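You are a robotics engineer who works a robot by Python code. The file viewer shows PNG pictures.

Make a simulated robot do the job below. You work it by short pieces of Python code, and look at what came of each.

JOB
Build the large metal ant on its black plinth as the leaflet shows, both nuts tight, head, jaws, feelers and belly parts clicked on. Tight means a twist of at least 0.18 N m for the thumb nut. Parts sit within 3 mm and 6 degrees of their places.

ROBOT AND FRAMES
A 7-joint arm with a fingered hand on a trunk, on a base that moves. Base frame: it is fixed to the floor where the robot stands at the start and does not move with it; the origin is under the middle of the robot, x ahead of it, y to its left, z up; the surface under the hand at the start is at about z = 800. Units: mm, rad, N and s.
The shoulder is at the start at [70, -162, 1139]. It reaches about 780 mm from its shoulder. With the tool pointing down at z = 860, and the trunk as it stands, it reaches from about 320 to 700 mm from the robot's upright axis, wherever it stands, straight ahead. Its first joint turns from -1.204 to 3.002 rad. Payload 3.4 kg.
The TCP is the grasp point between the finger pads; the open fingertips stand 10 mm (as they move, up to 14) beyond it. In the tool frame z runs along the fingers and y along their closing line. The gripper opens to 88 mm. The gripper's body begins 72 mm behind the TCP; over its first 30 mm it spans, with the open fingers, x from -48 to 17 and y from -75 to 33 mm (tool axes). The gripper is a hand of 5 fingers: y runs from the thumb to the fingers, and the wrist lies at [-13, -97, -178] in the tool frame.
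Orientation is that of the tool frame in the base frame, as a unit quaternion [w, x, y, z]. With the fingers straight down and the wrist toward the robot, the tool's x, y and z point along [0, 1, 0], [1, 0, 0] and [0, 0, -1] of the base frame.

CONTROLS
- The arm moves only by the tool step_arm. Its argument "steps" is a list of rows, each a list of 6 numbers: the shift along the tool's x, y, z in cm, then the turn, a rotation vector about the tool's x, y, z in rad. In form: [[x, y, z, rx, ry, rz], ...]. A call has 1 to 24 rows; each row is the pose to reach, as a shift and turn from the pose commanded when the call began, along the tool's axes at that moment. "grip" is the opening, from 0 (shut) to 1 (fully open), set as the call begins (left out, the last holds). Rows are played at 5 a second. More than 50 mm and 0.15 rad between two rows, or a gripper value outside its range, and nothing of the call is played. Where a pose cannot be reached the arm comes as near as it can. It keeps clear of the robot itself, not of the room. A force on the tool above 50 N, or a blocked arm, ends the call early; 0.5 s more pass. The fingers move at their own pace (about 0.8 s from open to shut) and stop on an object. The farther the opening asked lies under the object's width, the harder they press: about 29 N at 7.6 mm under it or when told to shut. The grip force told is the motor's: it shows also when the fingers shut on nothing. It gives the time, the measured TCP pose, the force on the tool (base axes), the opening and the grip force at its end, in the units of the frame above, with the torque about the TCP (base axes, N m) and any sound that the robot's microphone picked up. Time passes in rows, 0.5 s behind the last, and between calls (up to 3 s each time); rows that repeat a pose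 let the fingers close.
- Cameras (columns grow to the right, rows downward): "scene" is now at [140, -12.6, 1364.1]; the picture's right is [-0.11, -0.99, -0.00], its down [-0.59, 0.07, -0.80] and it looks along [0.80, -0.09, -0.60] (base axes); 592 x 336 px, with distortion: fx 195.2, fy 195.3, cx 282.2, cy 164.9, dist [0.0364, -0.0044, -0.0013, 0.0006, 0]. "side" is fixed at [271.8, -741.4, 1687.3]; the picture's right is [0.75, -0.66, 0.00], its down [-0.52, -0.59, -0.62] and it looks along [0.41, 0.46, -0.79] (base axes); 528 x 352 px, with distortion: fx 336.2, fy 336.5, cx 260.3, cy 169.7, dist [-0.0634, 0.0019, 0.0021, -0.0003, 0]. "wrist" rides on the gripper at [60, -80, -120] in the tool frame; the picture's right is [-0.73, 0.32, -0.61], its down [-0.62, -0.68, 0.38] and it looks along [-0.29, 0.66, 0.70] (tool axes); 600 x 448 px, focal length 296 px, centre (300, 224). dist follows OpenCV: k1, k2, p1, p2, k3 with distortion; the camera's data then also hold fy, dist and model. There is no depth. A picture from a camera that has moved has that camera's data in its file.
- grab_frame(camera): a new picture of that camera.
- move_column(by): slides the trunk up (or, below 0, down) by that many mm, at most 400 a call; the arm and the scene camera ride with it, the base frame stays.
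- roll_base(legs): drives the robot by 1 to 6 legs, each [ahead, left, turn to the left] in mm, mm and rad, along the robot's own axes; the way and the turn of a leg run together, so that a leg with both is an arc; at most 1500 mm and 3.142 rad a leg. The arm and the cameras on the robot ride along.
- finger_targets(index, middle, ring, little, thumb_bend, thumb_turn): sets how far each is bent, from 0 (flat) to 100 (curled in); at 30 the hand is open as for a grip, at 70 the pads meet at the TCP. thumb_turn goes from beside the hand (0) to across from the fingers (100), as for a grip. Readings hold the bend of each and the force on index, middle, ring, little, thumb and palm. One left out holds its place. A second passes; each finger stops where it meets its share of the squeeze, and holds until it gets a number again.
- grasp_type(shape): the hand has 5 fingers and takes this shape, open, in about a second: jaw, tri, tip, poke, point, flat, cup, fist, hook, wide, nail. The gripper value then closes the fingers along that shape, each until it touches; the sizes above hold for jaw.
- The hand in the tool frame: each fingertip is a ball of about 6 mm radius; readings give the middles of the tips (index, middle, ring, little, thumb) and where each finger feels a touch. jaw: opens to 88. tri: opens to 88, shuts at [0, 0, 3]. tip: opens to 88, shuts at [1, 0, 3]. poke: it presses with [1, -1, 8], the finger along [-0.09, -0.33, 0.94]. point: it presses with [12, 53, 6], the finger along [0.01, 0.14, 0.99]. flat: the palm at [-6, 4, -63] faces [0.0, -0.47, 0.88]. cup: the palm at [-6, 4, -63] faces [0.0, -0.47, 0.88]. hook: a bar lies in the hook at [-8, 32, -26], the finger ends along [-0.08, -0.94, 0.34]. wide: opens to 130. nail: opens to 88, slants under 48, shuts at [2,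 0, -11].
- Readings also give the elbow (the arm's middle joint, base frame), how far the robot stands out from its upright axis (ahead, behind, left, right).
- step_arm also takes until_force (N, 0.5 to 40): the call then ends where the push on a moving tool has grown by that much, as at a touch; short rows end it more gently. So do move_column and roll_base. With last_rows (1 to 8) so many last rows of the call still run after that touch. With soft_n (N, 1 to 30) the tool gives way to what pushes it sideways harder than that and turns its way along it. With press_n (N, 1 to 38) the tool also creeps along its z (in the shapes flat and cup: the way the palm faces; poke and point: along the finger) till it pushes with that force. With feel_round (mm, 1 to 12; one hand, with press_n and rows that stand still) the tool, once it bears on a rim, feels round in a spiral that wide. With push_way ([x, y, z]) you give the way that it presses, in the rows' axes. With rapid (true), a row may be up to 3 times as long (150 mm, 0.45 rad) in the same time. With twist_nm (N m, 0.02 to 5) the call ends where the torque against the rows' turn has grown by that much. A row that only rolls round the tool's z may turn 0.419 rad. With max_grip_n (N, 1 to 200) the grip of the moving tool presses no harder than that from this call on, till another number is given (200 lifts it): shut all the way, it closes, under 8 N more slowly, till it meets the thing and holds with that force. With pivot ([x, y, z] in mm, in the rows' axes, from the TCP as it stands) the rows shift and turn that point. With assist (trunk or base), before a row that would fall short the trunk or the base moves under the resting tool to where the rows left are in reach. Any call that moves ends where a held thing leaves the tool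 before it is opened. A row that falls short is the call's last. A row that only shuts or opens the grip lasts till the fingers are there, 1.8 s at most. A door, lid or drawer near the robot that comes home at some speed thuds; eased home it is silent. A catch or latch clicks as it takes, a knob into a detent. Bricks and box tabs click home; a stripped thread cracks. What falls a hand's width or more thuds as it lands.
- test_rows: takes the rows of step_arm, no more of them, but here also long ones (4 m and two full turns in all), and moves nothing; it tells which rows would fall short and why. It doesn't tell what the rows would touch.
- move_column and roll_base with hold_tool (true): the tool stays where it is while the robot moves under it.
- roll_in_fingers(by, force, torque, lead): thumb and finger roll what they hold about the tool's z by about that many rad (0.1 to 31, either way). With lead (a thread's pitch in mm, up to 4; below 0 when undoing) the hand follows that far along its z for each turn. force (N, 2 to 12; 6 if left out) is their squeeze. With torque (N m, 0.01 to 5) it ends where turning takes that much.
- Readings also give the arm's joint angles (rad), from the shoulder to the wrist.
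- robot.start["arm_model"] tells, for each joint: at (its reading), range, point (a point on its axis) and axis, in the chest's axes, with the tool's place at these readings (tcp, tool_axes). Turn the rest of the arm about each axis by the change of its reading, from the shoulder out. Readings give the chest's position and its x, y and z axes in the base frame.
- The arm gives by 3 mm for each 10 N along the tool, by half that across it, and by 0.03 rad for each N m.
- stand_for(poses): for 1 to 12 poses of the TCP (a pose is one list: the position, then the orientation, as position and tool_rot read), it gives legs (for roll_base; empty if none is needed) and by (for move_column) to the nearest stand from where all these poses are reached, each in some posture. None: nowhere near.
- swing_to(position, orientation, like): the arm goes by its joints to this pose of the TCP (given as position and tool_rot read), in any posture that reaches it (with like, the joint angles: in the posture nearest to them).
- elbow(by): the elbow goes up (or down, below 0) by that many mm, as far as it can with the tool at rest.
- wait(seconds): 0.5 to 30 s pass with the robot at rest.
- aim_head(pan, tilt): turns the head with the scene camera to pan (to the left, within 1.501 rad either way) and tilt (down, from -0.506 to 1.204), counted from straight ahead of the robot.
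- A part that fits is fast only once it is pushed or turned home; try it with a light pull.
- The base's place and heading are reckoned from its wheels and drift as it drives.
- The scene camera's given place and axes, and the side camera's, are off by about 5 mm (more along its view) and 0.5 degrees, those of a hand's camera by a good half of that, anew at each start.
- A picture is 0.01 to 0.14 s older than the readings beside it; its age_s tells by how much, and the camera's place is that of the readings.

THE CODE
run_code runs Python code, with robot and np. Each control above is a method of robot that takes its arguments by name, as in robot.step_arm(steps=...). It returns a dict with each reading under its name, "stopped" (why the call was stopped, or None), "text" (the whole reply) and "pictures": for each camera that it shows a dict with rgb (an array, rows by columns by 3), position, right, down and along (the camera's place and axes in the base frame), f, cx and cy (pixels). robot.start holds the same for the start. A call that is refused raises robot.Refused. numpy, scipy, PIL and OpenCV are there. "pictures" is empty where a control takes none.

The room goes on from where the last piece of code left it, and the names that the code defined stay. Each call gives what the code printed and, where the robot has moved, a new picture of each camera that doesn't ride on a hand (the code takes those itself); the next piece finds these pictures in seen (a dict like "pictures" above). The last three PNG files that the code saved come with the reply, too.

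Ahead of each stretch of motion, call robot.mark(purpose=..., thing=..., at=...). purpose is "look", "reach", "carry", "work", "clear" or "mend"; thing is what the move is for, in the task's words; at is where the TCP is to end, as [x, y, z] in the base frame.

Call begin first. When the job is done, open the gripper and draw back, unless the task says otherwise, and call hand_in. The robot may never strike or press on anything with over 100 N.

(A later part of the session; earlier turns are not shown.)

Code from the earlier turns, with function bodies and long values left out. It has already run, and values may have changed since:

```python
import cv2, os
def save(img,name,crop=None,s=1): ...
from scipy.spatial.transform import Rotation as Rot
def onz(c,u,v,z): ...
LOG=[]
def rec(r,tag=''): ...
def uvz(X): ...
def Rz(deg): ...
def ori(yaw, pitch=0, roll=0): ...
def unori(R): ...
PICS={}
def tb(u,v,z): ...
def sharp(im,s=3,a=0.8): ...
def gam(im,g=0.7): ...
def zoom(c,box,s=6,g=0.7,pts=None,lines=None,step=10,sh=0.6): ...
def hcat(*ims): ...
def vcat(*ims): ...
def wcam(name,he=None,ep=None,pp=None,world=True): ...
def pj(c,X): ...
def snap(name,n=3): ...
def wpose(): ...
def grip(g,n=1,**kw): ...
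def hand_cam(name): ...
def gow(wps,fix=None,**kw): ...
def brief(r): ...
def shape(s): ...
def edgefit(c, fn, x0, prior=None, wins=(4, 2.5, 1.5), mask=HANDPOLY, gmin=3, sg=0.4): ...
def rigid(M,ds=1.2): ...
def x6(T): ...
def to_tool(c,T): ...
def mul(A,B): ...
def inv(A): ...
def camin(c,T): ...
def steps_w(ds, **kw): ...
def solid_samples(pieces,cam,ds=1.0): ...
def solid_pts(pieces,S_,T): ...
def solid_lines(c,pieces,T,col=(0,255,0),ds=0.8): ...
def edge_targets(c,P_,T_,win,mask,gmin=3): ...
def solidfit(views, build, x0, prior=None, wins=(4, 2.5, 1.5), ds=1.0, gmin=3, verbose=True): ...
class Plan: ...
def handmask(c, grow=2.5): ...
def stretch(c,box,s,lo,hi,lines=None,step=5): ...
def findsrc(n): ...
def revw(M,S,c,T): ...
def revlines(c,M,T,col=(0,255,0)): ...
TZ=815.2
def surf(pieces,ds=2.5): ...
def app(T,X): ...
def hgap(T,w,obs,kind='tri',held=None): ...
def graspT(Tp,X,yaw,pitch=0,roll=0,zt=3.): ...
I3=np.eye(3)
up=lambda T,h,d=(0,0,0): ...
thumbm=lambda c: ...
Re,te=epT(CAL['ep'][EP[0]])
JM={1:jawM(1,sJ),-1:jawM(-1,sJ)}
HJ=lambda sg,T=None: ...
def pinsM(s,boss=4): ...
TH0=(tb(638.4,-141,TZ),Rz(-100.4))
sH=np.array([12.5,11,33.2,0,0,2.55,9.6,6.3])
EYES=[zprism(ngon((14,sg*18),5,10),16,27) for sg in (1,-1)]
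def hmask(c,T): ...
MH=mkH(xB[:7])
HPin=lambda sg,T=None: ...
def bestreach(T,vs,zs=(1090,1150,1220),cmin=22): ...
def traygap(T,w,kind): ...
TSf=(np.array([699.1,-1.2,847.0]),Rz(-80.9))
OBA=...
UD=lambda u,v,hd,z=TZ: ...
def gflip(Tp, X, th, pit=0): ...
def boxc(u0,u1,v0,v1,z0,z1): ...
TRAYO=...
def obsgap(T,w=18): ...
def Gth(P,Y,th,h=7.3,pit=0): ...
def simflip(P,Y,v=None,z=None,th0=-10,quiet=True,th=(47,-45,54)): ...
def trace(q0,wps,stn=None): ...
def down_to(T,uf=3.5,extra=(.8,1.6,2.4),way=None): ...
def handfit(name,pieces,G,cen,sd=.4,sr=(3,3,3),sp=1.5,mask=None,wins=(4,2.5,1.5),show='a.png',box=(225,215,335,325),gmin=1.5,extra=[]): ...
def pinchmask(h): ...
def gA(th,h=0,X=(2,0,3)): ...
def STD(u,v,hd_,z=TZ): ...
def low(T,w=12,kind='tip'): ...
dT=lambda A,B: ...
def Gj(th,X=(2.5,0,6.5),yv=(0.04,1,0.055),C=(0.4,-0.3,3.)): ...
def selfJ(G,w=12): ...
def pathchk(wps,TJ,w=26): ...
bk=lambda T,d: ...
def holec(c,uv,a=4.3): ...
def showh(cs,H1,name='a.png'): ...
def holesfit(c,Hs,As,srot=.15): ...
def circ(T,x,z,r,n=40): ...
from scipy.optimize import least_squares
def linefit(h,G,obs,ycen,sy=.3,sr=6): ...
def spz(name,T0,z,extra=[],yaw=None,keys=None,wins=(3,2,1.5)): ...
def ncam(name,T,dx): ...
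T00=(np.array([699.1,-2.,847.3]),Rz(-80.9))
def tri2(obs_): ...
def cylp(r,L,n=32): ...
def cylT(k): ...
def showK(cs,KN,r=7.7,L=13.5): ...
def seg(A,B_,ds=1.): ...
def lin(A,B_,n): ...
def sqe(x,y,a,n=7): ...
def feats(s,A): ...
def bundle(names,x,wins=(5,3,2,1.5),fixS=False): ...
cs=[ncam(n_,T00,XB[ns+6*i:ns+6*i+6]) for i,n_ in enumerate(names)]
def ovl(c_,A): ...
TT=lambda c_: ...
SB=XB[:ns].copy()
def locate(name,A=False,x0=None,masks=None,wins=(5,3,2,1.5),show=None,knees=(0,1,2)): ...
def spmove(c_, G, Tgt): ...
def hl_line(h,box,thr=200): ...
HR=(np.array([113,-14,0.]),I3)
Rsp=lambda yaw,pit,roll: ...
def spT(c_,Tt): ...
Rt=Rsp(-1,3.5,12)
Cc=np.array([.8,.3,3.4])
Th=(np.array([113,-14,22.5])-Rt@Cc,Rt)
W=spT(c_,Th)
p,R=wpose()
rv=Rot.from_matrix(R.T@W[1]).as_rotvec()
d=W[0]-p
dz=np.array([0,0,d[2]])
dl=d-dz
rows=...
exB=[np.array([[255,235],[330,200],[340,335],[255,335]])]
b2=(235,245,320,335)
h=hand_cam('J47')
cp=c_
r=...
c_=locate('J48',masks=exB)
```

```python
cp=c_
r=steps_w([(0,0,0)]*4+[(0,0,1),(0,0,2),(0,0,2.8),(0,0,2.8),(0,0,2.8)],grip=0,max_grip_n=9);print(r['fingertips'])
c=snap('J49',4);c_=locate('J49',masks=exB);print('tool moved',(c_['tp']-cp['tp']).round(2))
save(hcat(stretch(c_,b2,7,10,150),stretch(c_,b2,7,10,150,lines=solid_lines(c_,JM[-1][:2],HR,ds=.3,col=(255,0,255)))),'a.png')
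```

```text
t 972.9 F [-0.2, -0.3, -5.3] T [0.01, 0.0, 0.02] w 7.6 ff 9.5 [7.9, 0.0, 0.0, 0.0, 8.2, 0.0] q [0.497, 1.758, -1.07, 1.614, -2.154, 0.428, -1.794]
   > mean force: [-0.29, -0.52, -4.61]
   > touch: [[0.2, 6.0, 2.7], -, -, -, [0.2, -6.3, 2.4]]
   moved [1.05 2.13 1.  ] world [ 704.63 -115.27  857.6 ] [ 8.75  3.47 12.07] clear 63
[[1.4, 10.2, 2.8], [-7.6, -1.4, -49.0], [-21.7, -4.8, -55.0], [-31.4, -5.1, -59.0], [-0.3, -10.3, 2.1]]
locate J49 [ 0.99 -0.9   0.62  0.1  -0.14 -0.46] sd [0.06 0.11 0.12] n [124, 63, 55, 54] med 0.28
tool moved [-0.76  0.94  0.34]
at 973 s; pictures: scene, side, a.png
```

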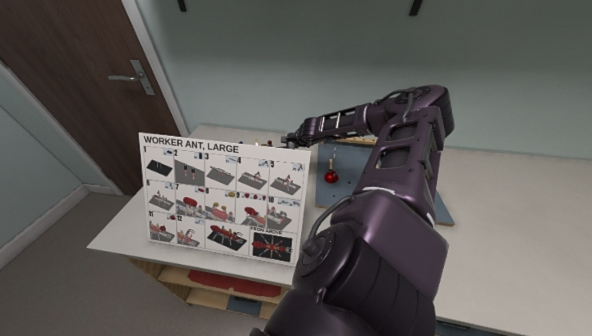

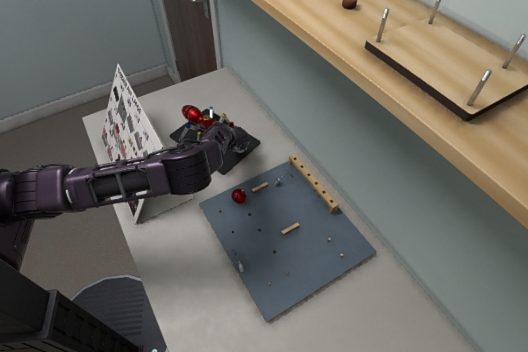

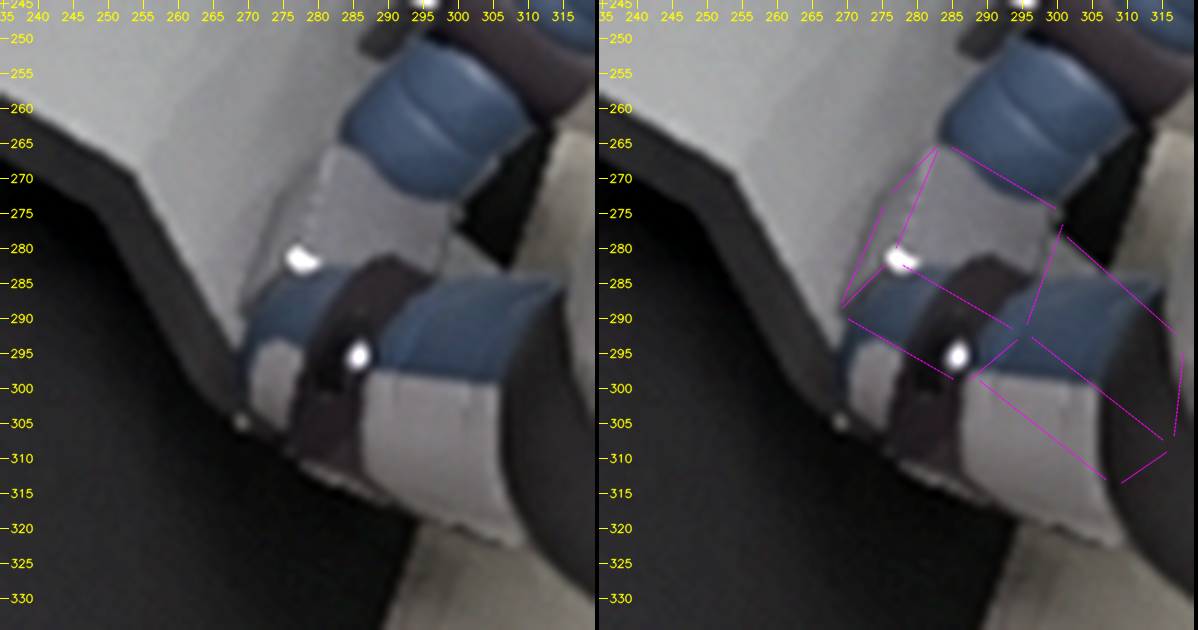

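```python
p,R=wpose();robot.mark(purpose='clear',thing='right jaw',at=[float(a) for a in p+[0,0,50]])
r=steps_w([(0,0,-1.8),(0,0,-2),(0,0,-1),(0,0,4),(0,0,14),(0,-2,30),(0,-5,44),(0,-7,50)],grip=0.18)
c=snap('J50',8);exC=[np.array([[285,235],[330,200],[340,335],[262,325],[262,290]])];c_=locate('J50',masks=exC)
b3=(190,265,290,365)
save(hcat(stretch(c_,b3,6,10,150),stretch(c_,b3,6,10,150,lines=solid_lines(c_,JM[-1],HR,ds=.3,col=(255,0,255))+solid_lines(c_,JM[1],(np.array([113,14,0.]),I3),ds=.3,col=(255,255,0)))),'a.png')
s=SB;P_,T_=feats(s,False);L=[(np.array([i,j]),(0,255,0)) for i,j in zip(pj(c_,P_-T_*.3),pj(c_,P_+T_*.3))]
for j in range(3): L+=solid_lines(c_,cylp(s[10],s[11]),cylT(s[12+5*j:17+5*j]),ds=.9)
save(zoom(c_,(0,0,380,448),2.5,lines=L,step=50),'b.png')
```

```text
t 974.9 F [0.2, -0.6, -0.2] T [0.03, -0.01, 0.02] w 15.8 ff 0.0 [0.1, 0.0, 0.0, 0.0, 0.1, 0.1] q [0.483, 1.871, -0.99, 1.663, -1.941, 0.459, -1.957]
   moved [-1.49 -8.34 51.2 ] world [ 703.14 -123.61  908.8 ] [ 8.75  3.54 11.99] clear 73
locate J50 [-0.21 -0.98  0.75  0.06 -0.02 -0.38] sd [0.12 0.16 0.21] n [130, 55, 56, 58] med 0.23
at 975 s; pictures: scene, side, a.png, b.png
```

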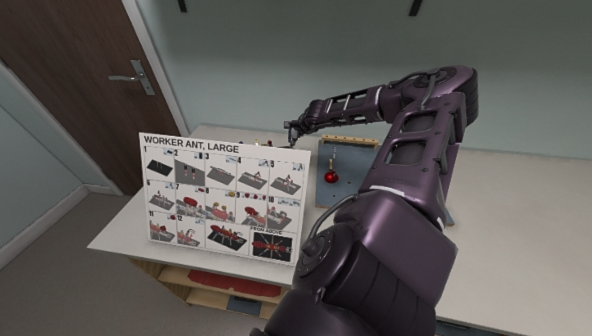

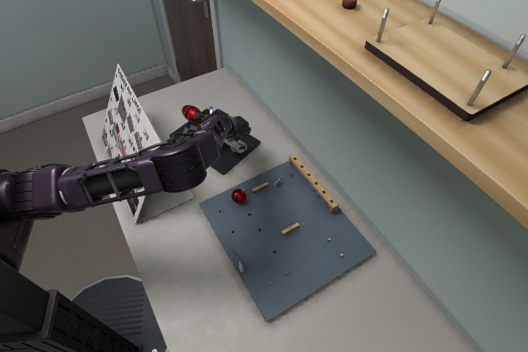

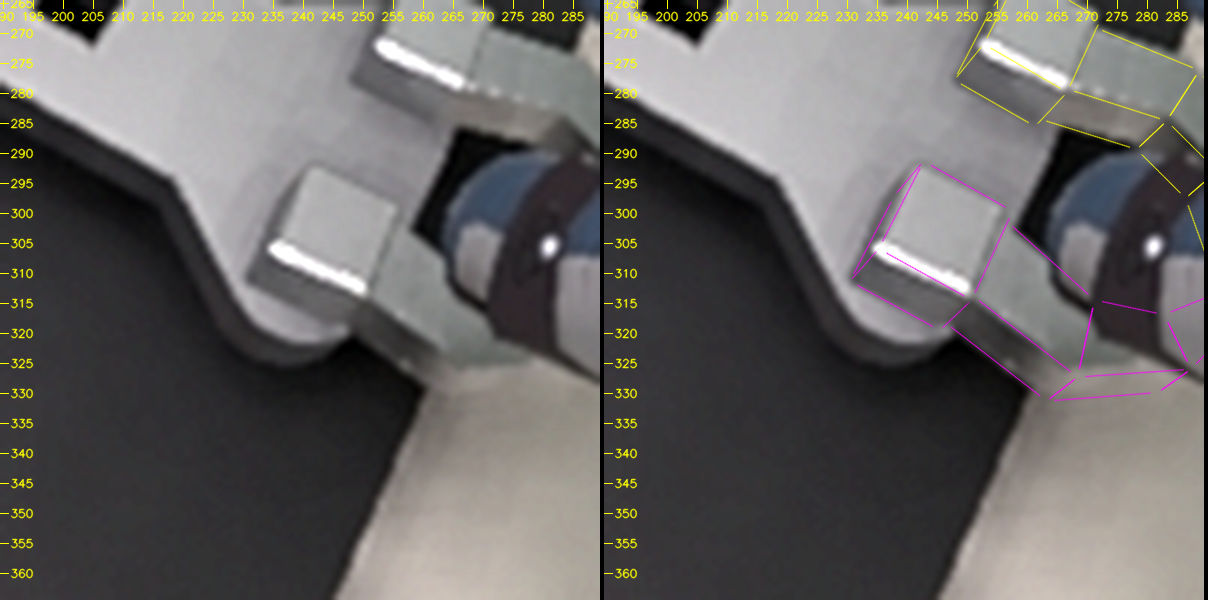

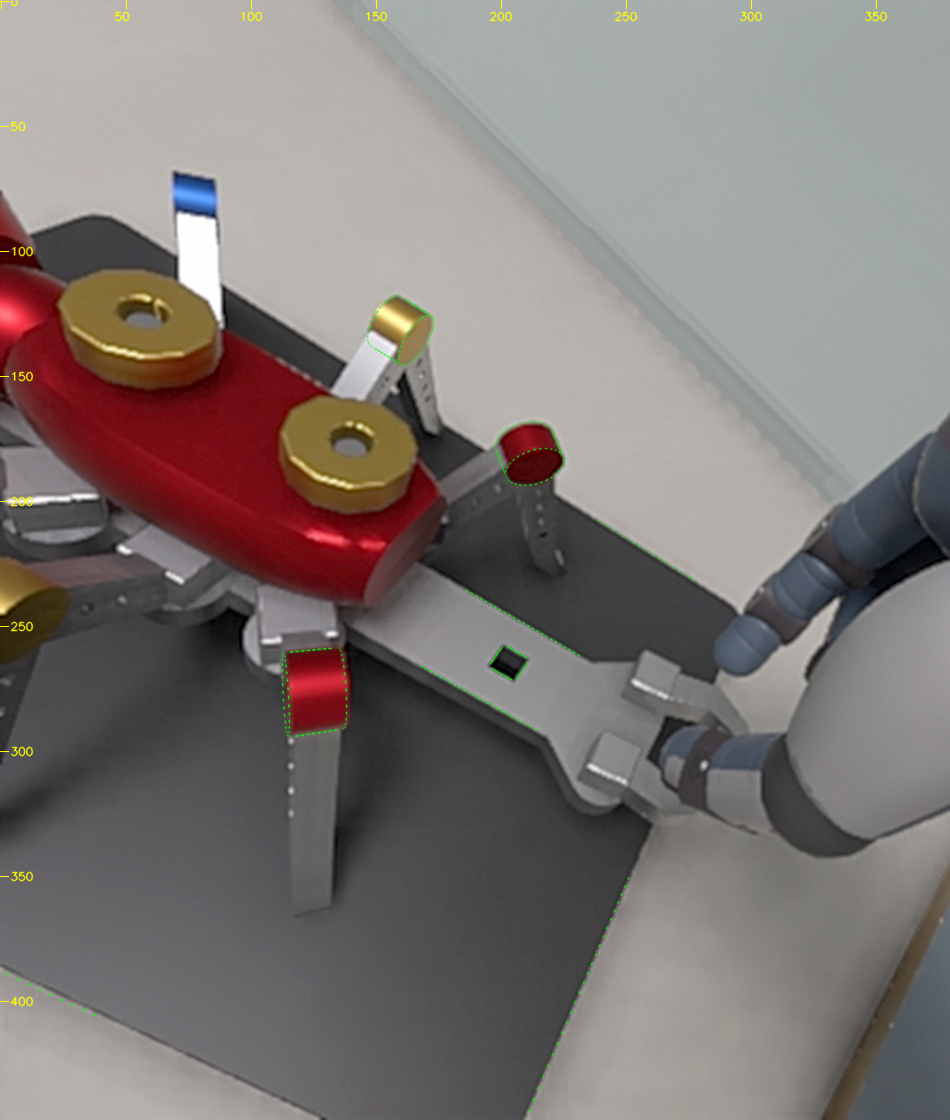

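```python
def spineonly(name,x0,masks,knees=()):
    # camera against the spine's own edges and head hole only; depth kept from x0
    c0=ncam(name,T00,x0);s=SB;o=[lin((55,s[0],0),(91,s[0],0),40),lin((58,-s[1],0),(91,-s[1],0),40),sqe(76,0,s[3],9)];P_=np.vstack([k[0] for k in o]);T_=np.vstack([k[1] for k in o])
    f=lambda x:(app((np.array([x[0]+76,x[1],0]),Rz(x[2])),P_-[76,0,0]),T_@Rz(x[2]).T)
    x=edgefit(c0,f,[0,0,0],lambda x:x/[2,2,2],wins=(3,2,1.5),mask=handmask(c0)+masks,gmin=2);return c0,mul((np.array([x[0]+76,x[1],0]),Rz(x[2])),(np.array([-76,0,0.]),I3))
c0,Tsp=spineonly('J50',c_['dx'],exC);print(x6(Tsp))
for sg in (1,-1):
    x=solidfit([(c0,handmask(c0))],lambda x:[(JM[sg][:3],mul(Tsp,(np.array([113+x[0],14*sg+x[1],0]),Rz(x[2]))))],[0,0,3],lambda x:np.r_[x[:2]/.4,(x[2]-3)/5],wins=(2,1.5),ds=.4,gmin=1.5)
def nutfit(c_,x_,z=50.3):
    best=None
    for a0 in range(0,30,5):
        f=lambda x:rigid([np.vstack([(lambda k:np.c_[k,np.zeros(12)])(np.c_[np.cos(np.arange(12)*np.pi/6),np.sin(np.arange(12)*np.pi/6)]*x[4])[i%12] for i in range(13)])],1e9)
    return None
ims=[]
for n_,cc in (('J8',cs[0]),('J12',cs[2]),('J50',c0),('J46',locate('J46',masks=exB))):
    g=np.linspace(-16,16,300);X,Y=np.meshgrid(g,-g);row=[]
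    for x_ in (24,-24):
        uv=pj(cc,np.c_[X.ravel()+x_,Y.ravel(),np.full(X.size,50.)]).astype(np.float32);row.append(gam(cv2.remap(cc['rgb'],uv[:,0].reshape(300,300),uv[:,1].reshape(300,300),cv2.INTER_CUBIC),.7))
    ims.append(vcat(*row))
save(hcat(*ims),'a.png')
```

```text
edgefit n 116 median 0.08 x [-0.21 -0.13 -0.32] sd [0.14 0.06 0.38]
[-0.21  0.29  0.   -0.32  0.    0.  ]
solidfit n [313] median 0.24 
  x [-0.47  0.08  3.1 ] 
  sd [0.07 0.1  0.49]
solidfit n [332] median 0.27 
  x [-0.57 -0.01  2.51] 
  sd [0.07 0.08 0.4 ]
locate J46 [ 0.01 -1.32  0.42  0.09 -0.09 -0.44] sd [0.06 0.11 0.13] n [125, 64, 53, 56] med 0.28
at 975 s; pictures: a.png
```

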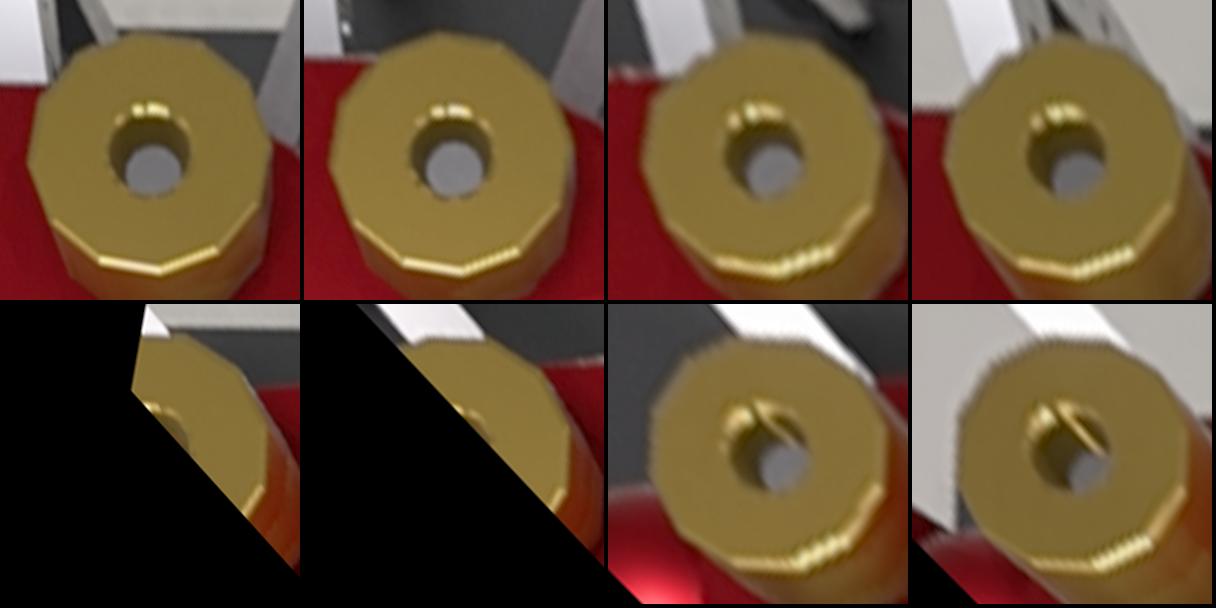

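```python
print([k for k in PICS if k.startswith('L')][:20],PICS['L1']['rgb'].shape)
save(gam(PICS['L1']['rgb'],.8),'a.png',s=2)
findsrc('hmask');print(x6(TH0),uvz(TH0[0]),MH.zc,len(sH),EYES if not isinstance(EYES,list) else len(EYES))
```

```text
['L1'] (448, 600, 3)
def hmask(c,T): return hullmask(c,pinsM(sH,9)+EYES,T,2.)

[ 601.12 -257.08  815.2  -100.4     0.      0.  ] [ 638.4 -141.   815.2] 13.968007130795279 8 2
at 975 s; pictures: a.png
```

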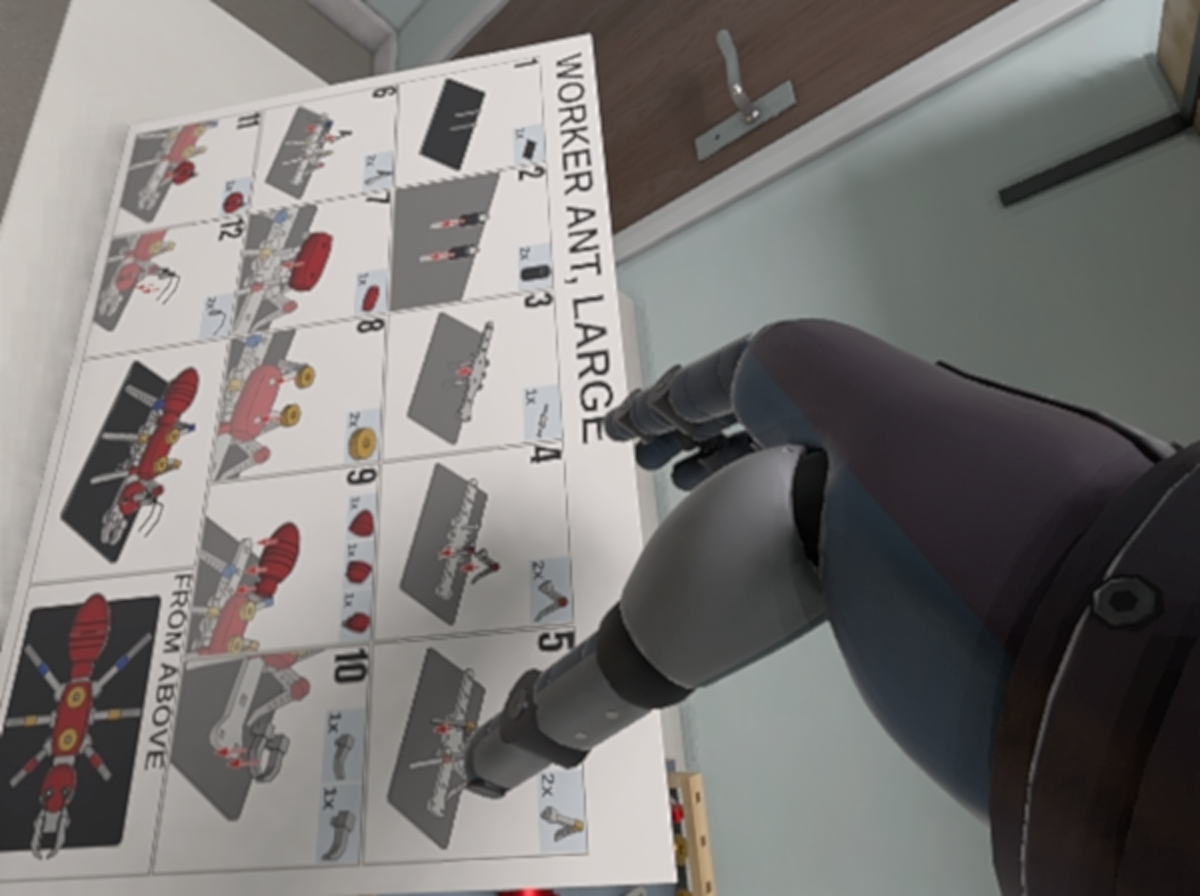

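```python
im=PICS['L1']['rgb']
def rect(q,w,h_): 
    M_=cv2.getPerspectiveTransform(np.float32(q)/2,np.float32([[0,0],[w,0],[w,h_],[0,h_]]));return gam(sharp(cv2.warpPerspective(im,M_,(w,h_),flags=cv2.INTER_LANCZOS4),4,.8),.8)
A_=rect([(262,112),(246,216),(108,232),(131,127)],520,520);B_=rect([(246,216),(227,338),(83,359),(108,232)],520,520)
C_=rect([(227,338),(194,569),(30,585),(83,359)],700,450);D_=rect([(194,569),(153,873),(-35,880),(30,585)],700,450)
save(vcat(hcat(A_,B_),hcat(C_,D_)),'a.png')
c=wcam('J31');u_=pj(c,app(TH0,(8,0,20)));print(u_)
save(hcat(zoom(c,(0,180,110,290),5),zoom(c,(0,180,110,290),5,lines=revlines(c,MH,TH0)+solid_lines(c,pinsM(sH,9)+EYES,TH0,ds=.6))),'b.png');findsrc('pinsM');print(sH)
```

```text
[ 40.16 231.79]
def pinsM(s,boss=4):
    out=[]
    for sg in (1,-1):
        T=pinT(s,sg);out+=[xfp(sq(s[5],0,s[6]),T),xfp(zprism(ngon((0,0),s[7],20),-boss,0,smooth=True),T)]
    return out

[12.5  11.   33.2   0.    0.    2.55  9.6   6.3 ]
at 975 s; pictures: a.png, b.png
```

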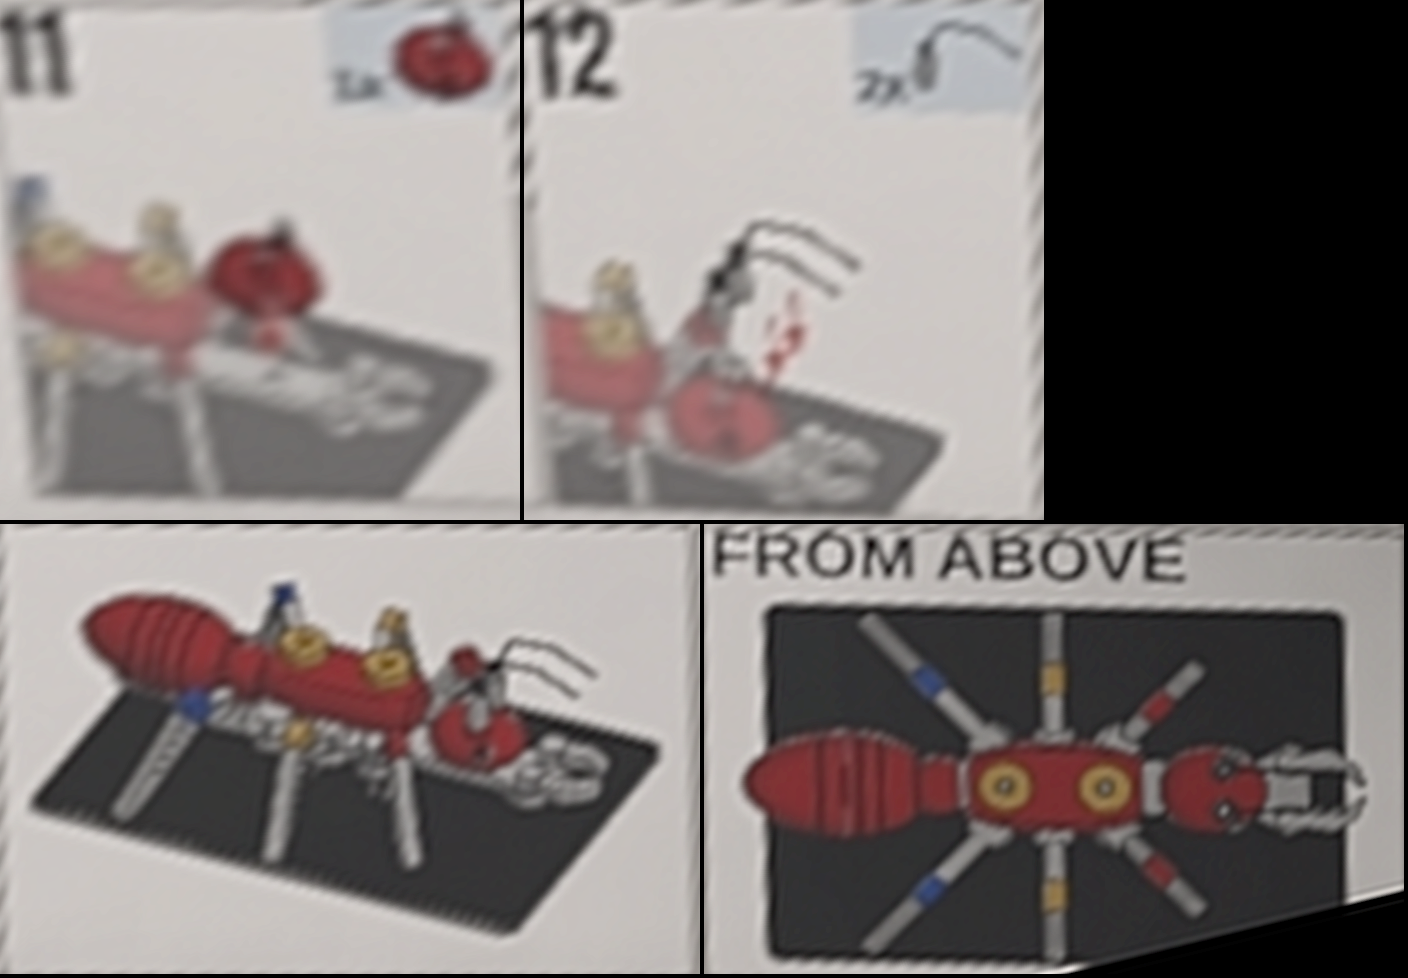

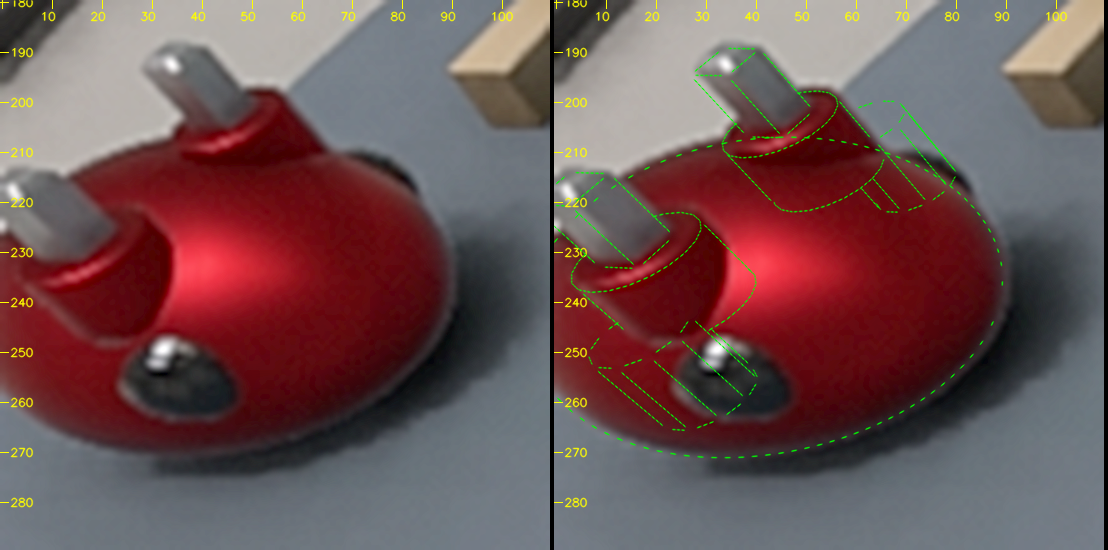

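```python
for t_,r_ in LOG:
    if r_.get('time_s',0) in (784.7,811.5,839.4): print(r_['time_s'],unori(Re@Rot.from_quat(np.roll(r_['tool_rot'],-1)).as_matrix()))
findsrc('gori')
HC=MH.cloud();HCa=np.vstack([HC,surf(pinsM(sH,4),2)])
PEGX=7.
def THs(T): return mul(T,(np.array([76-PEGX,0,0.]),I3))
J2c=app(HJ(-1,TSf),surf(JM[-1],1.5));J1c=app(mul(HJ(1,TSf),(np.zeros(3),Rz(3))),surf(JM[1],1.5))
OBH={'ant':OBA['ant'],'jaws':np.vstack([J1c,J2c])}
for pit,rol in ((0,0),(2,0),(0,-5),(-4,-5),(2,5)):
    A=graspT(TH0,(7.3,0,14.5),90,pit,rol);GH=mul(inv(A),TH0);E0=mul(THs(TSf),inv(GH))
    print(pit,rol,unori(A[1]).round(1),hgap(A,55,{k:v for k,v in TRAYO.items() if k!='head'}),hgap(E0,43,OBH,held=app(GH,HC)),hgap(E0,53,OBH))
    p,R=wpose();Plan().go([(tb(680,-90,915),ori(0,0,4)),up(A,35),A],'pick').go([up(A,45),(tb(680,-60,905),ori(0,pit,rol)),up(E0,35),E0],'place')
```

```text
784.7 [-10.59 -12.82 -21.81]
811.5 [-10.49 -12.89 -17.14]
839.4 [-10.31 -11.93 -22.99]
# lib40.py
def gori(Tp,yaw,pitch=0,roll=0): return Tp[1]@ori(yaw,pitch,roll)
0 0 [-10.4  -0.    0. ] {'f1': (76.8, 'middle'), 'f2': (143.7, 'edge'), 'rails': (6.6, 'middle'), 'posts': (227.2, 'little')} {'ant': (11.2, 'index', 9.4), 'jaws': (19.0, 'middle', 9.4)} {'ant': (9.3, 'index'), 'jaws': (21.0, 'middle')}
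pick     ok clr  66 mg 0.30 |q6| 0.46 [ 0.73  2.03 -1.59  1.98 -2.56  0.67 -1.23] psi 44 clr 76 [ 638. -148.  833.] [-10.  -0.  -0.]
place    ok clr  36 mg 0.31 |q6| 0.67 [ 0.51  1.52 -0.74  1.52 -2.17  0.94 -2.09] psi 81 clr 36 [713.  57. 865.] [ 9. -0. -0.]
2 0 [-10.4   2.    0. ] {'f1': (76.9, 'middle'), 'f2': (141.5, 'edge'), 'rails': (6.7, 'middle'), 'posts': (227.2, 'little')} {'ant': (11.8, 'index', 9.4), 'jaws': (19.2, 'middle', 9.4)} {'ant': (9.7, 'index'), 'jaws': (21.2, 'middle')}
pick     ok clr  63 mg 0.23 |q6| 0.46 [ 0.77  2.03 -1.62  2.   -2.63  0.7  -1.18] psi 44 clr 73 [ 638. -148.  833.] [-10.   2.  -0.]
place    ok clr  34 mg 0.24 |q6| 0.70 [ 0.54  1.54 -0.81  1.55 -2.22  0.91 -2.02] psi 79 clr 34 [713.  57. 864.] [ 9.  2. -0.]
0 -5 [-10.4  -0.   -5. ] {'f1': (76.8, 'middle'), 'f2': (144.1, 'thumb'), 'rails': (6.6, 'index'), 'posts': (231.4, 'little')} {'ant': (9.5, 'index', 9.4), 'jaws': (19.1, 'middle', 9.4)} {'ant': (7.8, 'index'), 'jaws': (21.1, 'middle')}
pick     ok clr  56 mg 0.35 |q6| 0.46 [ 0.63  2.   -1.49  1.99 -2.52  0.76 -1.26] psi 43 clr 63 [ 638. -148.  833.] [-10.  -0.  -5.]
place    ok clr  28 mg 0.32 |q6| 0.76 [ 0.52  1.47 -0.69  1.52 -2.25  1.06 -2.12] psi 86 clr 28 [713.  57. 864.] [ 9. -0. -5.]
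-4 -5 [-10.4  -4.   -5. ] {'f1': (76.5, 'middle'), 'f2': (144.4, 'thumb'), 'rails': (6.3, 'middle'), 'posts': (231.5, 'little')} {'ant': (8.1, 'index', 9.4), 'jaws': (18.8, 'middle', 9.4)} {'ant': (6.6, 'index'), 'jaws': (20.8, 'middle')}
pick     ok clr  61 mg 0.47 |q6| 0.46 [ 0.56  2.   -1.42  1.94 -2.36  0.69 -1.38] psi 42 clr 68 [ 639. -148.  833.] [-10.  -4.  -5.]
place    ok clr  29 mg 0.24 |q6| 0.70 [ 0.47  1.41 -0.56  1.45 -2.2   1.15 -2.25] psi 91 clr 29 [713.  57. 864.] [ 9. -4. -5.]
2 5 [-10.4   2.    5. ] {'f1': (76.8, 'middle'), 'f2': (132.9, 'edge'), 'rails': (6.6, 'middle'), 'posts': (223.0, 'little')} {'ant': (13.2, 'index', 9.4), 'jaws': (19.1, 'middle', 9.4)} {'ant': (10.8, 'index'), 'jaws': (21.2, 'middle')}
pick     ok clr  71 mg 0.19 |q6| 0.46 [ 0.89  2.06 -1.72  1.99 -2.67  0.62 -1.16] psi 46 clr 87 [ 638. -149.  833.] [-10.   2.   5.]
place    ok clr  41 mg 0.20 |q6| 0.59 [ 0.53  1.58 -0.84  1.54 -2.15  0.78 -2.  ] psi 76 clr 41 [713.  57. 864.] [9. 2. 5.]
at 975 s; pictures: none, as the robot has not moved
```

```python
A=graspT(TH0,(7.3,0,14.5),90,1,4)
robot.mark(purpose='reach',thing='head',at=[float(a) for a in A[0]])
shape('tri')
r=gow([(tb(680,-85,912),ori(-2,2,7)),up(A,58),(*up(A,36),14)],grip=0.66,max_grip_n=16,fix=0)
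c=snap('H1',6);print(r['fingertips'])
b=(160,215,330,385);save(hcat(zoom(c,b,3.6),zoom(c,b,3.6,lines=revlines(c,MH,TH0)+solid_lines(c,pinsM(sH,4),TH0,ds=.6))),'a.png');save(c['rgb'],'b.png')
```

```text
tri 84.9 [[7.1, 47.6, 3.0], [-7.9, 45.5, 4.8], [-21.2, -6.3, -47.1], [-30.9, -6.4, -52.2], [0.3, -49.6, 2.1]]
t 978.7 F [-0.4, 0.8, 0.3] T [0.02, -0.01, -0.03] w 59.4 ff 0.0 [0.0, 0.0, 0.0, 0.1, 0.0, 0.0] q [0.78, 2.15, -1.569, 2.053, -2.508, 0.618, -1.274]
   world [ 600.37 -264.95  871.7 ] [-10.61   1.04   4.02] err [ 0.65 -0.51  3.01] psi 46 clear 75
[[7.9, 35.3, 4.3], [-6.1, 35.8, 3.3], [-21.9, -5.7, -46.1], [-30.9, -6.4, -52.2], [-0.3, -34.5, 3.2]]
at 979 s; pictures: scene, side, a.png, b.png
```

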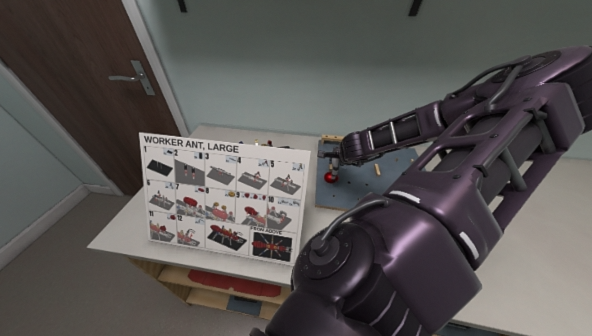

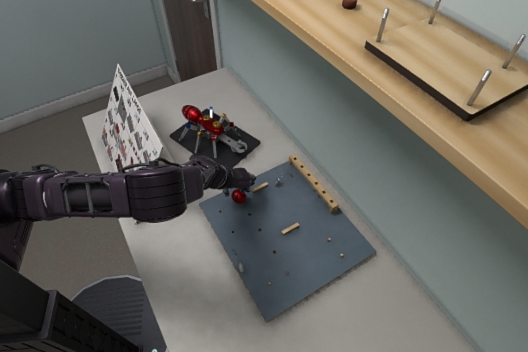

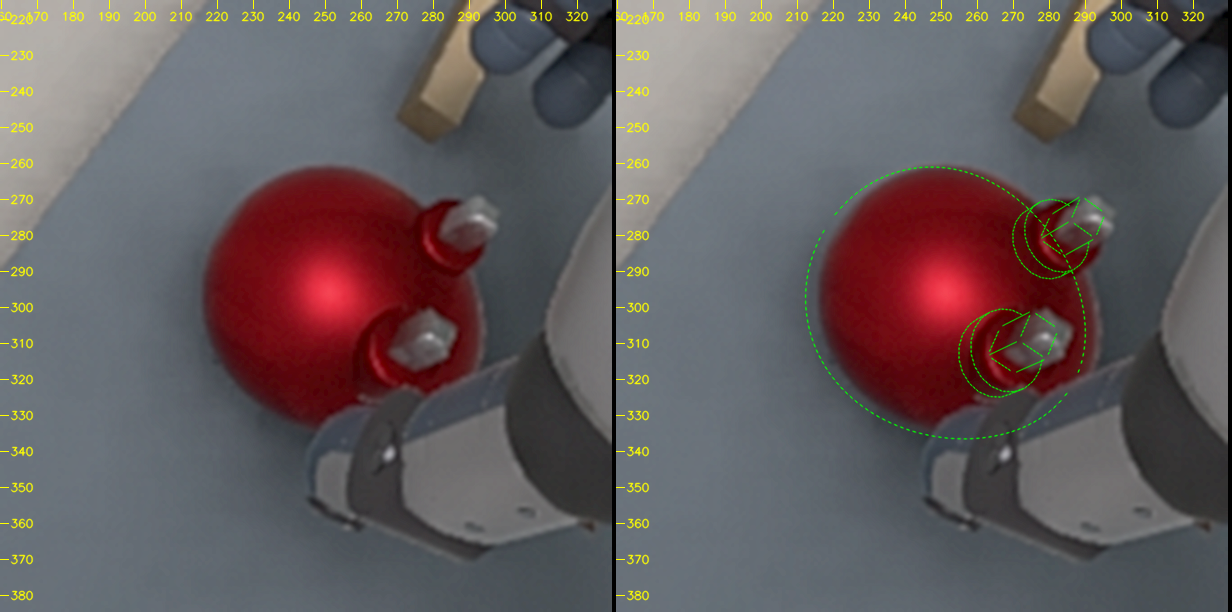

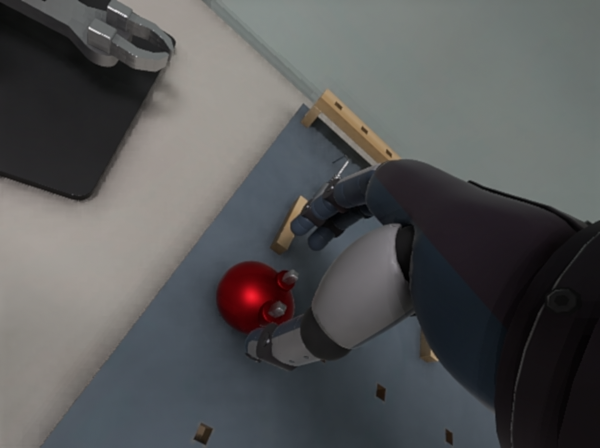

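```python
findsrc('revfit');findsrc('thumbm')
HT=[np.array(a) for a in [tb(639.11,-273.91,TZ),tb(638.96,-213.82,TZ)]]
X=onz(c,203,433,TZ);print(uvz(X))
x=holesfit(c,HT,[4.45,4.45]);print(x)
```

```text
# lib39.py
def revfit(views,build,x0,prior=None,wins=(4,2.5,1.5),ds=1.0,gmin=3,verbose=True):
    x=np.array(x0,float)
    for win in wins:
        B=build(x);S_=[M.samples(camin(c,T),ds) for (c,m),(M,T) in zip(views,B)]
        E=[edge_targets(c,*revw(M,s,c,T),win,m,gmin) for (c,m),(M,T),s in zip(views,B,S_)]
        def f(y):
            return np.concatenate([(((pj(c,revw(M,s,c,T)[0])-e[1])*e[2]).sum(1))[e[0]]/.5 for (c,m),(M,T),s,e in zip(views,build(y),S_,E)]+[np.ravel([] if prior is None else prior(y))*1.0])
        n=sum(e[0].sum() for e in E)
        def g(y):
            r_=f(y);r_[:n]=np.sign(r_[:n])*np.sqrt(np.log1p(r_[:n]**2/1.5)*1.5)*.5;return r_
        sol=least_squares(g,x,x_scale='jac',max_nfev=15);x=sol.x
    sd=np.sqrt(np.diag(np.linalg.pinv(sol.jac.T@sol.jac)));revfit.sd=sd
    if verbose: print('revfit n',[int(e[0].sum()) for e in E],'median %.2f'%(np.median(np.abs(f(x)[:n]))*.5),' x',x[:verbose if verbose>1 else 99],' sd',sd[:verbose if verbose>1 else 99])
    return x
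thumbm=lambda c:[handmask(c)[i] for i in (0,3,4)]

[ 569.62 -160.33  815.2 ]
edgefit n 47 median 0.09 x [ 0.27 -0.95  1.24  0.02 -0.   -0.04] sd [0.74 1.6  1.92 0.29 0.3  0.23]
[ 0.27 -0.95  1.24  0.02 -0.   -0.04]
at 979 s; pictures: none, as the robot has not moved
```

```python
PM=pinsM(sH,3)
def headfit(c,T0,sp=(3,3,1.2),sr=(2,.3,.3),mask=None,wins=(5,3,1.5),ray=None,show='a.png',M=None,PM_=None):
    M=MH if M is None else M;PM_=PM if PM_ is None else PM_
    cen=np.array([7.3,0,14.]);C=app(T0,cen);d=C-c['position'];d/=np.linalg.norm(d);m=thumbm(c) if mask is None else mask
    def mk(x): R_=T0[1]@Rot.from_euler('ZYX',x[3:],degrees=True).as_matrix();return (C+x[:3]-R_@cen,R_)
    x=np.zeros(6)
    for win in wins:
        T=mk(x);S1=M.samples(camin(c,T),.8);E1=edge_targets(c,*revw(M,S1,c,T),win,m+hmask(c,T),2);S2=solid_samples(PM_,camin(c,T),.5);E2=edge_targets(c,*solid_pts(PM_,S2,T),win,m,3)
        def raw(y):
            T=mk(y);return np.r_[(((pj(c,revw(M,S1,c,T)[0])-E1[1])*E1[2]).sum(1))[E1[0]],(((pj(c,solid_pts(PM_,S2,T)[0])-E2[1])*E2[2]).sum(1))[E2[0]]]
        def res(y): r_=raw(y)/.5;return np.r_[np.sign(r_)*np.sqrt(np.log1p(r_**2/1.5)*1.5)*.4,y[:3]/np.array(sp),y[3:]/np.array(sr),[] if ray is None else [y[:3]@d/ray]]
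        sol=least_squares(res,x,x_scale='jac',max_nfev=12);x=sol.x
    T=mk(x);print('headfit',x.round(2),'sd',np.sqrt(np.diag(np.linalg.pinv(sol.jac.T@sol.jac))).round(2),'n',E1[0].sum(),E2[0].sum(),'med %.2f'%np.median(np.abs(raw(x))))
    if show:
        u_=pj(c,app(T,(8,0,20)));w_=296*36/np.linalg.norm(C-c['position']);b=(u_[0]-w_,u_[1]-w_,u_[0]+w_,u_[1]+w_);s=int(600/2/w_*2)/2
        save(hcat(zoom(c,b,s),zoom(c,b,s,lines=revlines(c,M,T)+solid_lines(c,PM_,T,ds=.6))),show)
    return T
TH1=headfit(c,(TH0[0]+[0,-2,1],TH0[1]));print(x6(TH1),uvz(TH1[0]))
```

```text
headfit [ 0.85  0.13 -0.44 -0.38  0.08 -0.13] sd [0.24 0.19 0.46 0.36 0.25 0.23] n 107 249 med 0.20
[ 601.99 -258.93  815.77 -100.78    0.08   -0.13] [ 639.6  -142.66  815.77]
at 979 s; pictures: a.png
```

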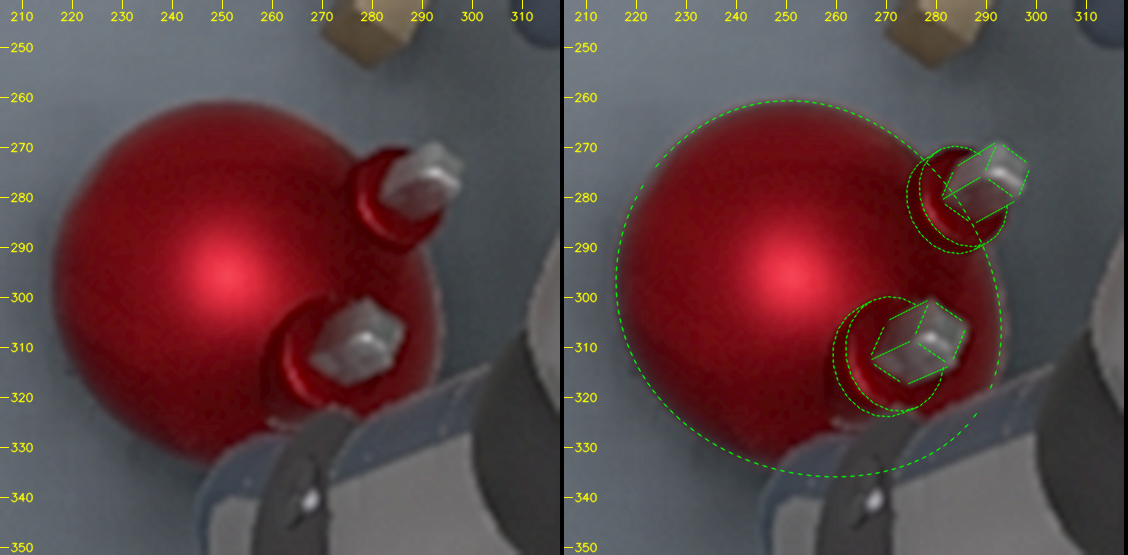

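```python
A=graspT((TH1[0],Rz(-100.6)),(7.3,0,14.),90,1,4);A=(A[0]+A[1][:,1]*.3,A[1]);p,R=wpose();d=A[0]-p;print(d)
rv=Rot.from_matrix(R.T@A[1]).as_rotvec();dz=np.array([0,0,d[2]]);dl=d-dz
rows=[np.r_[R.T@(dz*a+dl*b_)/10,rv*b_] for a,b_ in ((.15,.6),(.45,1),(.72,1),(.9,1),(1,1))]
r=rec(robot.step_arm(steps=[[float(a) for a in x_] for x_ in rows],grip=0.6));brief(r);print(wpose()[0]-p,r['fingertips'])
c=snap('H2',6);TH2=headfit(c,TH1,sp=(2,2,1.2));G_=to_tool(c,TH2);print(x6(G_),app(G_,(7.3,0,14)));save(c['rgb'],'b.png')
```

```text
[  0.48  -1.41 -38.93]
t 980.1 F [-0.4, -0.4, -0.2] T [-0.01, 0.02, 0.01] w 54.8 ff 0.1 [0.0, 0.0, 0.1, 0.0, 0.1, 0.0] q [0.862, 2.061, -1.71, 2.002, -2.658, 0.627, -1.166]
[ -0.3   -0.01 -41.4 ] [[6.7, 32.2, 3.9], [-8.1, 32.3, 2.8], [-21.9, -5.7, -46.1], [-30.9, -6.4, -52.2], [-0.2, -33.6, 2.5]]
headfit [-0.74  1.18 -1.24 -0.44 -0.02  0.01] sd [0.27 0.19 0.4  0.47 0.27 0.26] n 88 134 med 0.30
[   6.17   -0.39   16.24 -179.38    3.97  178.88] [-0.15 -0.19  1.77]
at 980 s; pictures: scene, side, a.png, b.png
```

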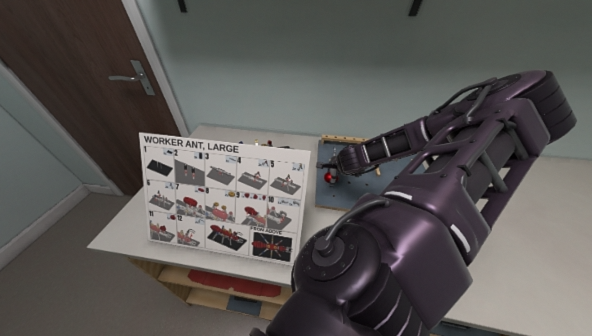

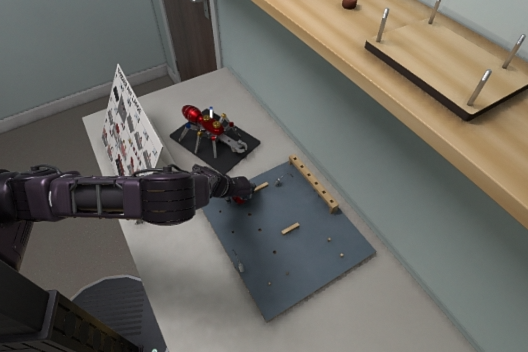

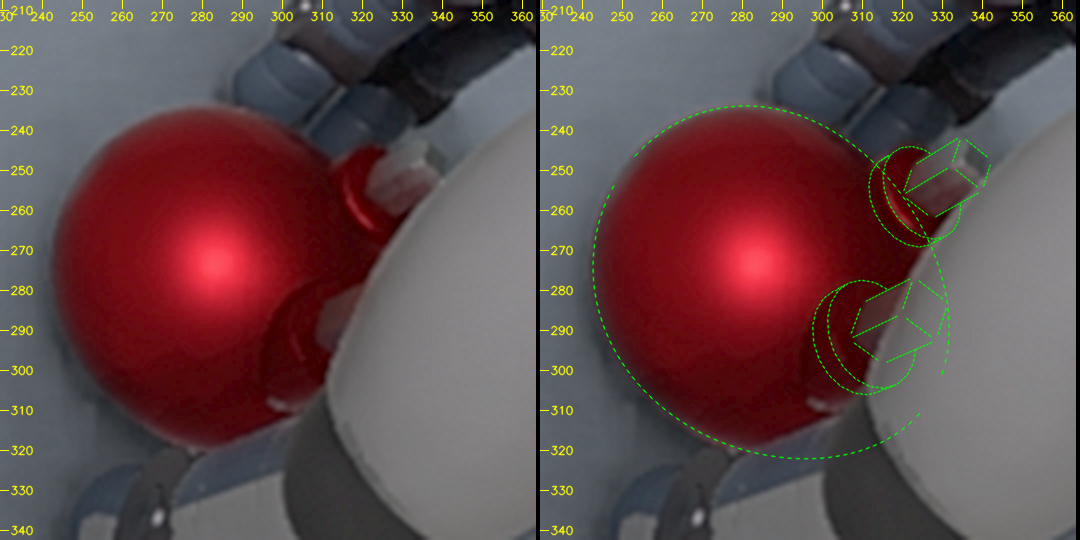

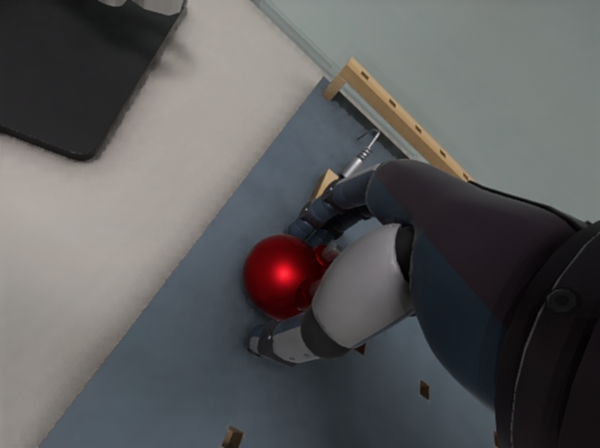

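```python
r=grip(0,5,max_grip_n=16)
c=snap('H3',6);TH3=headfit(c,TH2,sp=(2,2,1.2),sr=(2,1,1));GH=to_tool(c,TH3);print(x6(GH),app(GH,(7.3,0,14)))
```

```text
t 982.2 F [2.1, -0.1, -0.8] T [-0.04, -0.03, 0.01] w 34.3 ff 15.9 [8.3, 7.2, 0.0, 0.0, 14.3, 0.0] q [0.864, 2.059, -1.712, 2.0, -2.662, 0.628, -1.164]
   > mean force: [1.04, -0.2, -0.06]
   > touch: [[7.7, 20.1, 2.4], [-7.4, 18.5, 2.4], -, -, [0.9, -21.9, 1.0]]
   tips [[7.6, 23.0, 2.8], [-6.9, 22.2, 2.6], [-21.0, -6.5, -52.9], [-30.8, -5.7, -57.3], [-0.3, -24.8, 2.7]]
headfit [-0.8  -0.72  1.26  1.35 -0.1   0.94] sd [0.35 0.2  0.5  0.53 0.6  0.6 ] n 77 108 med 0.28
[  6.26  -1.48  15.57 179.27   4.04 179.73] [-0.04 -1.34  1.09]
at 982 s; pictures: scene, side, a.png
```

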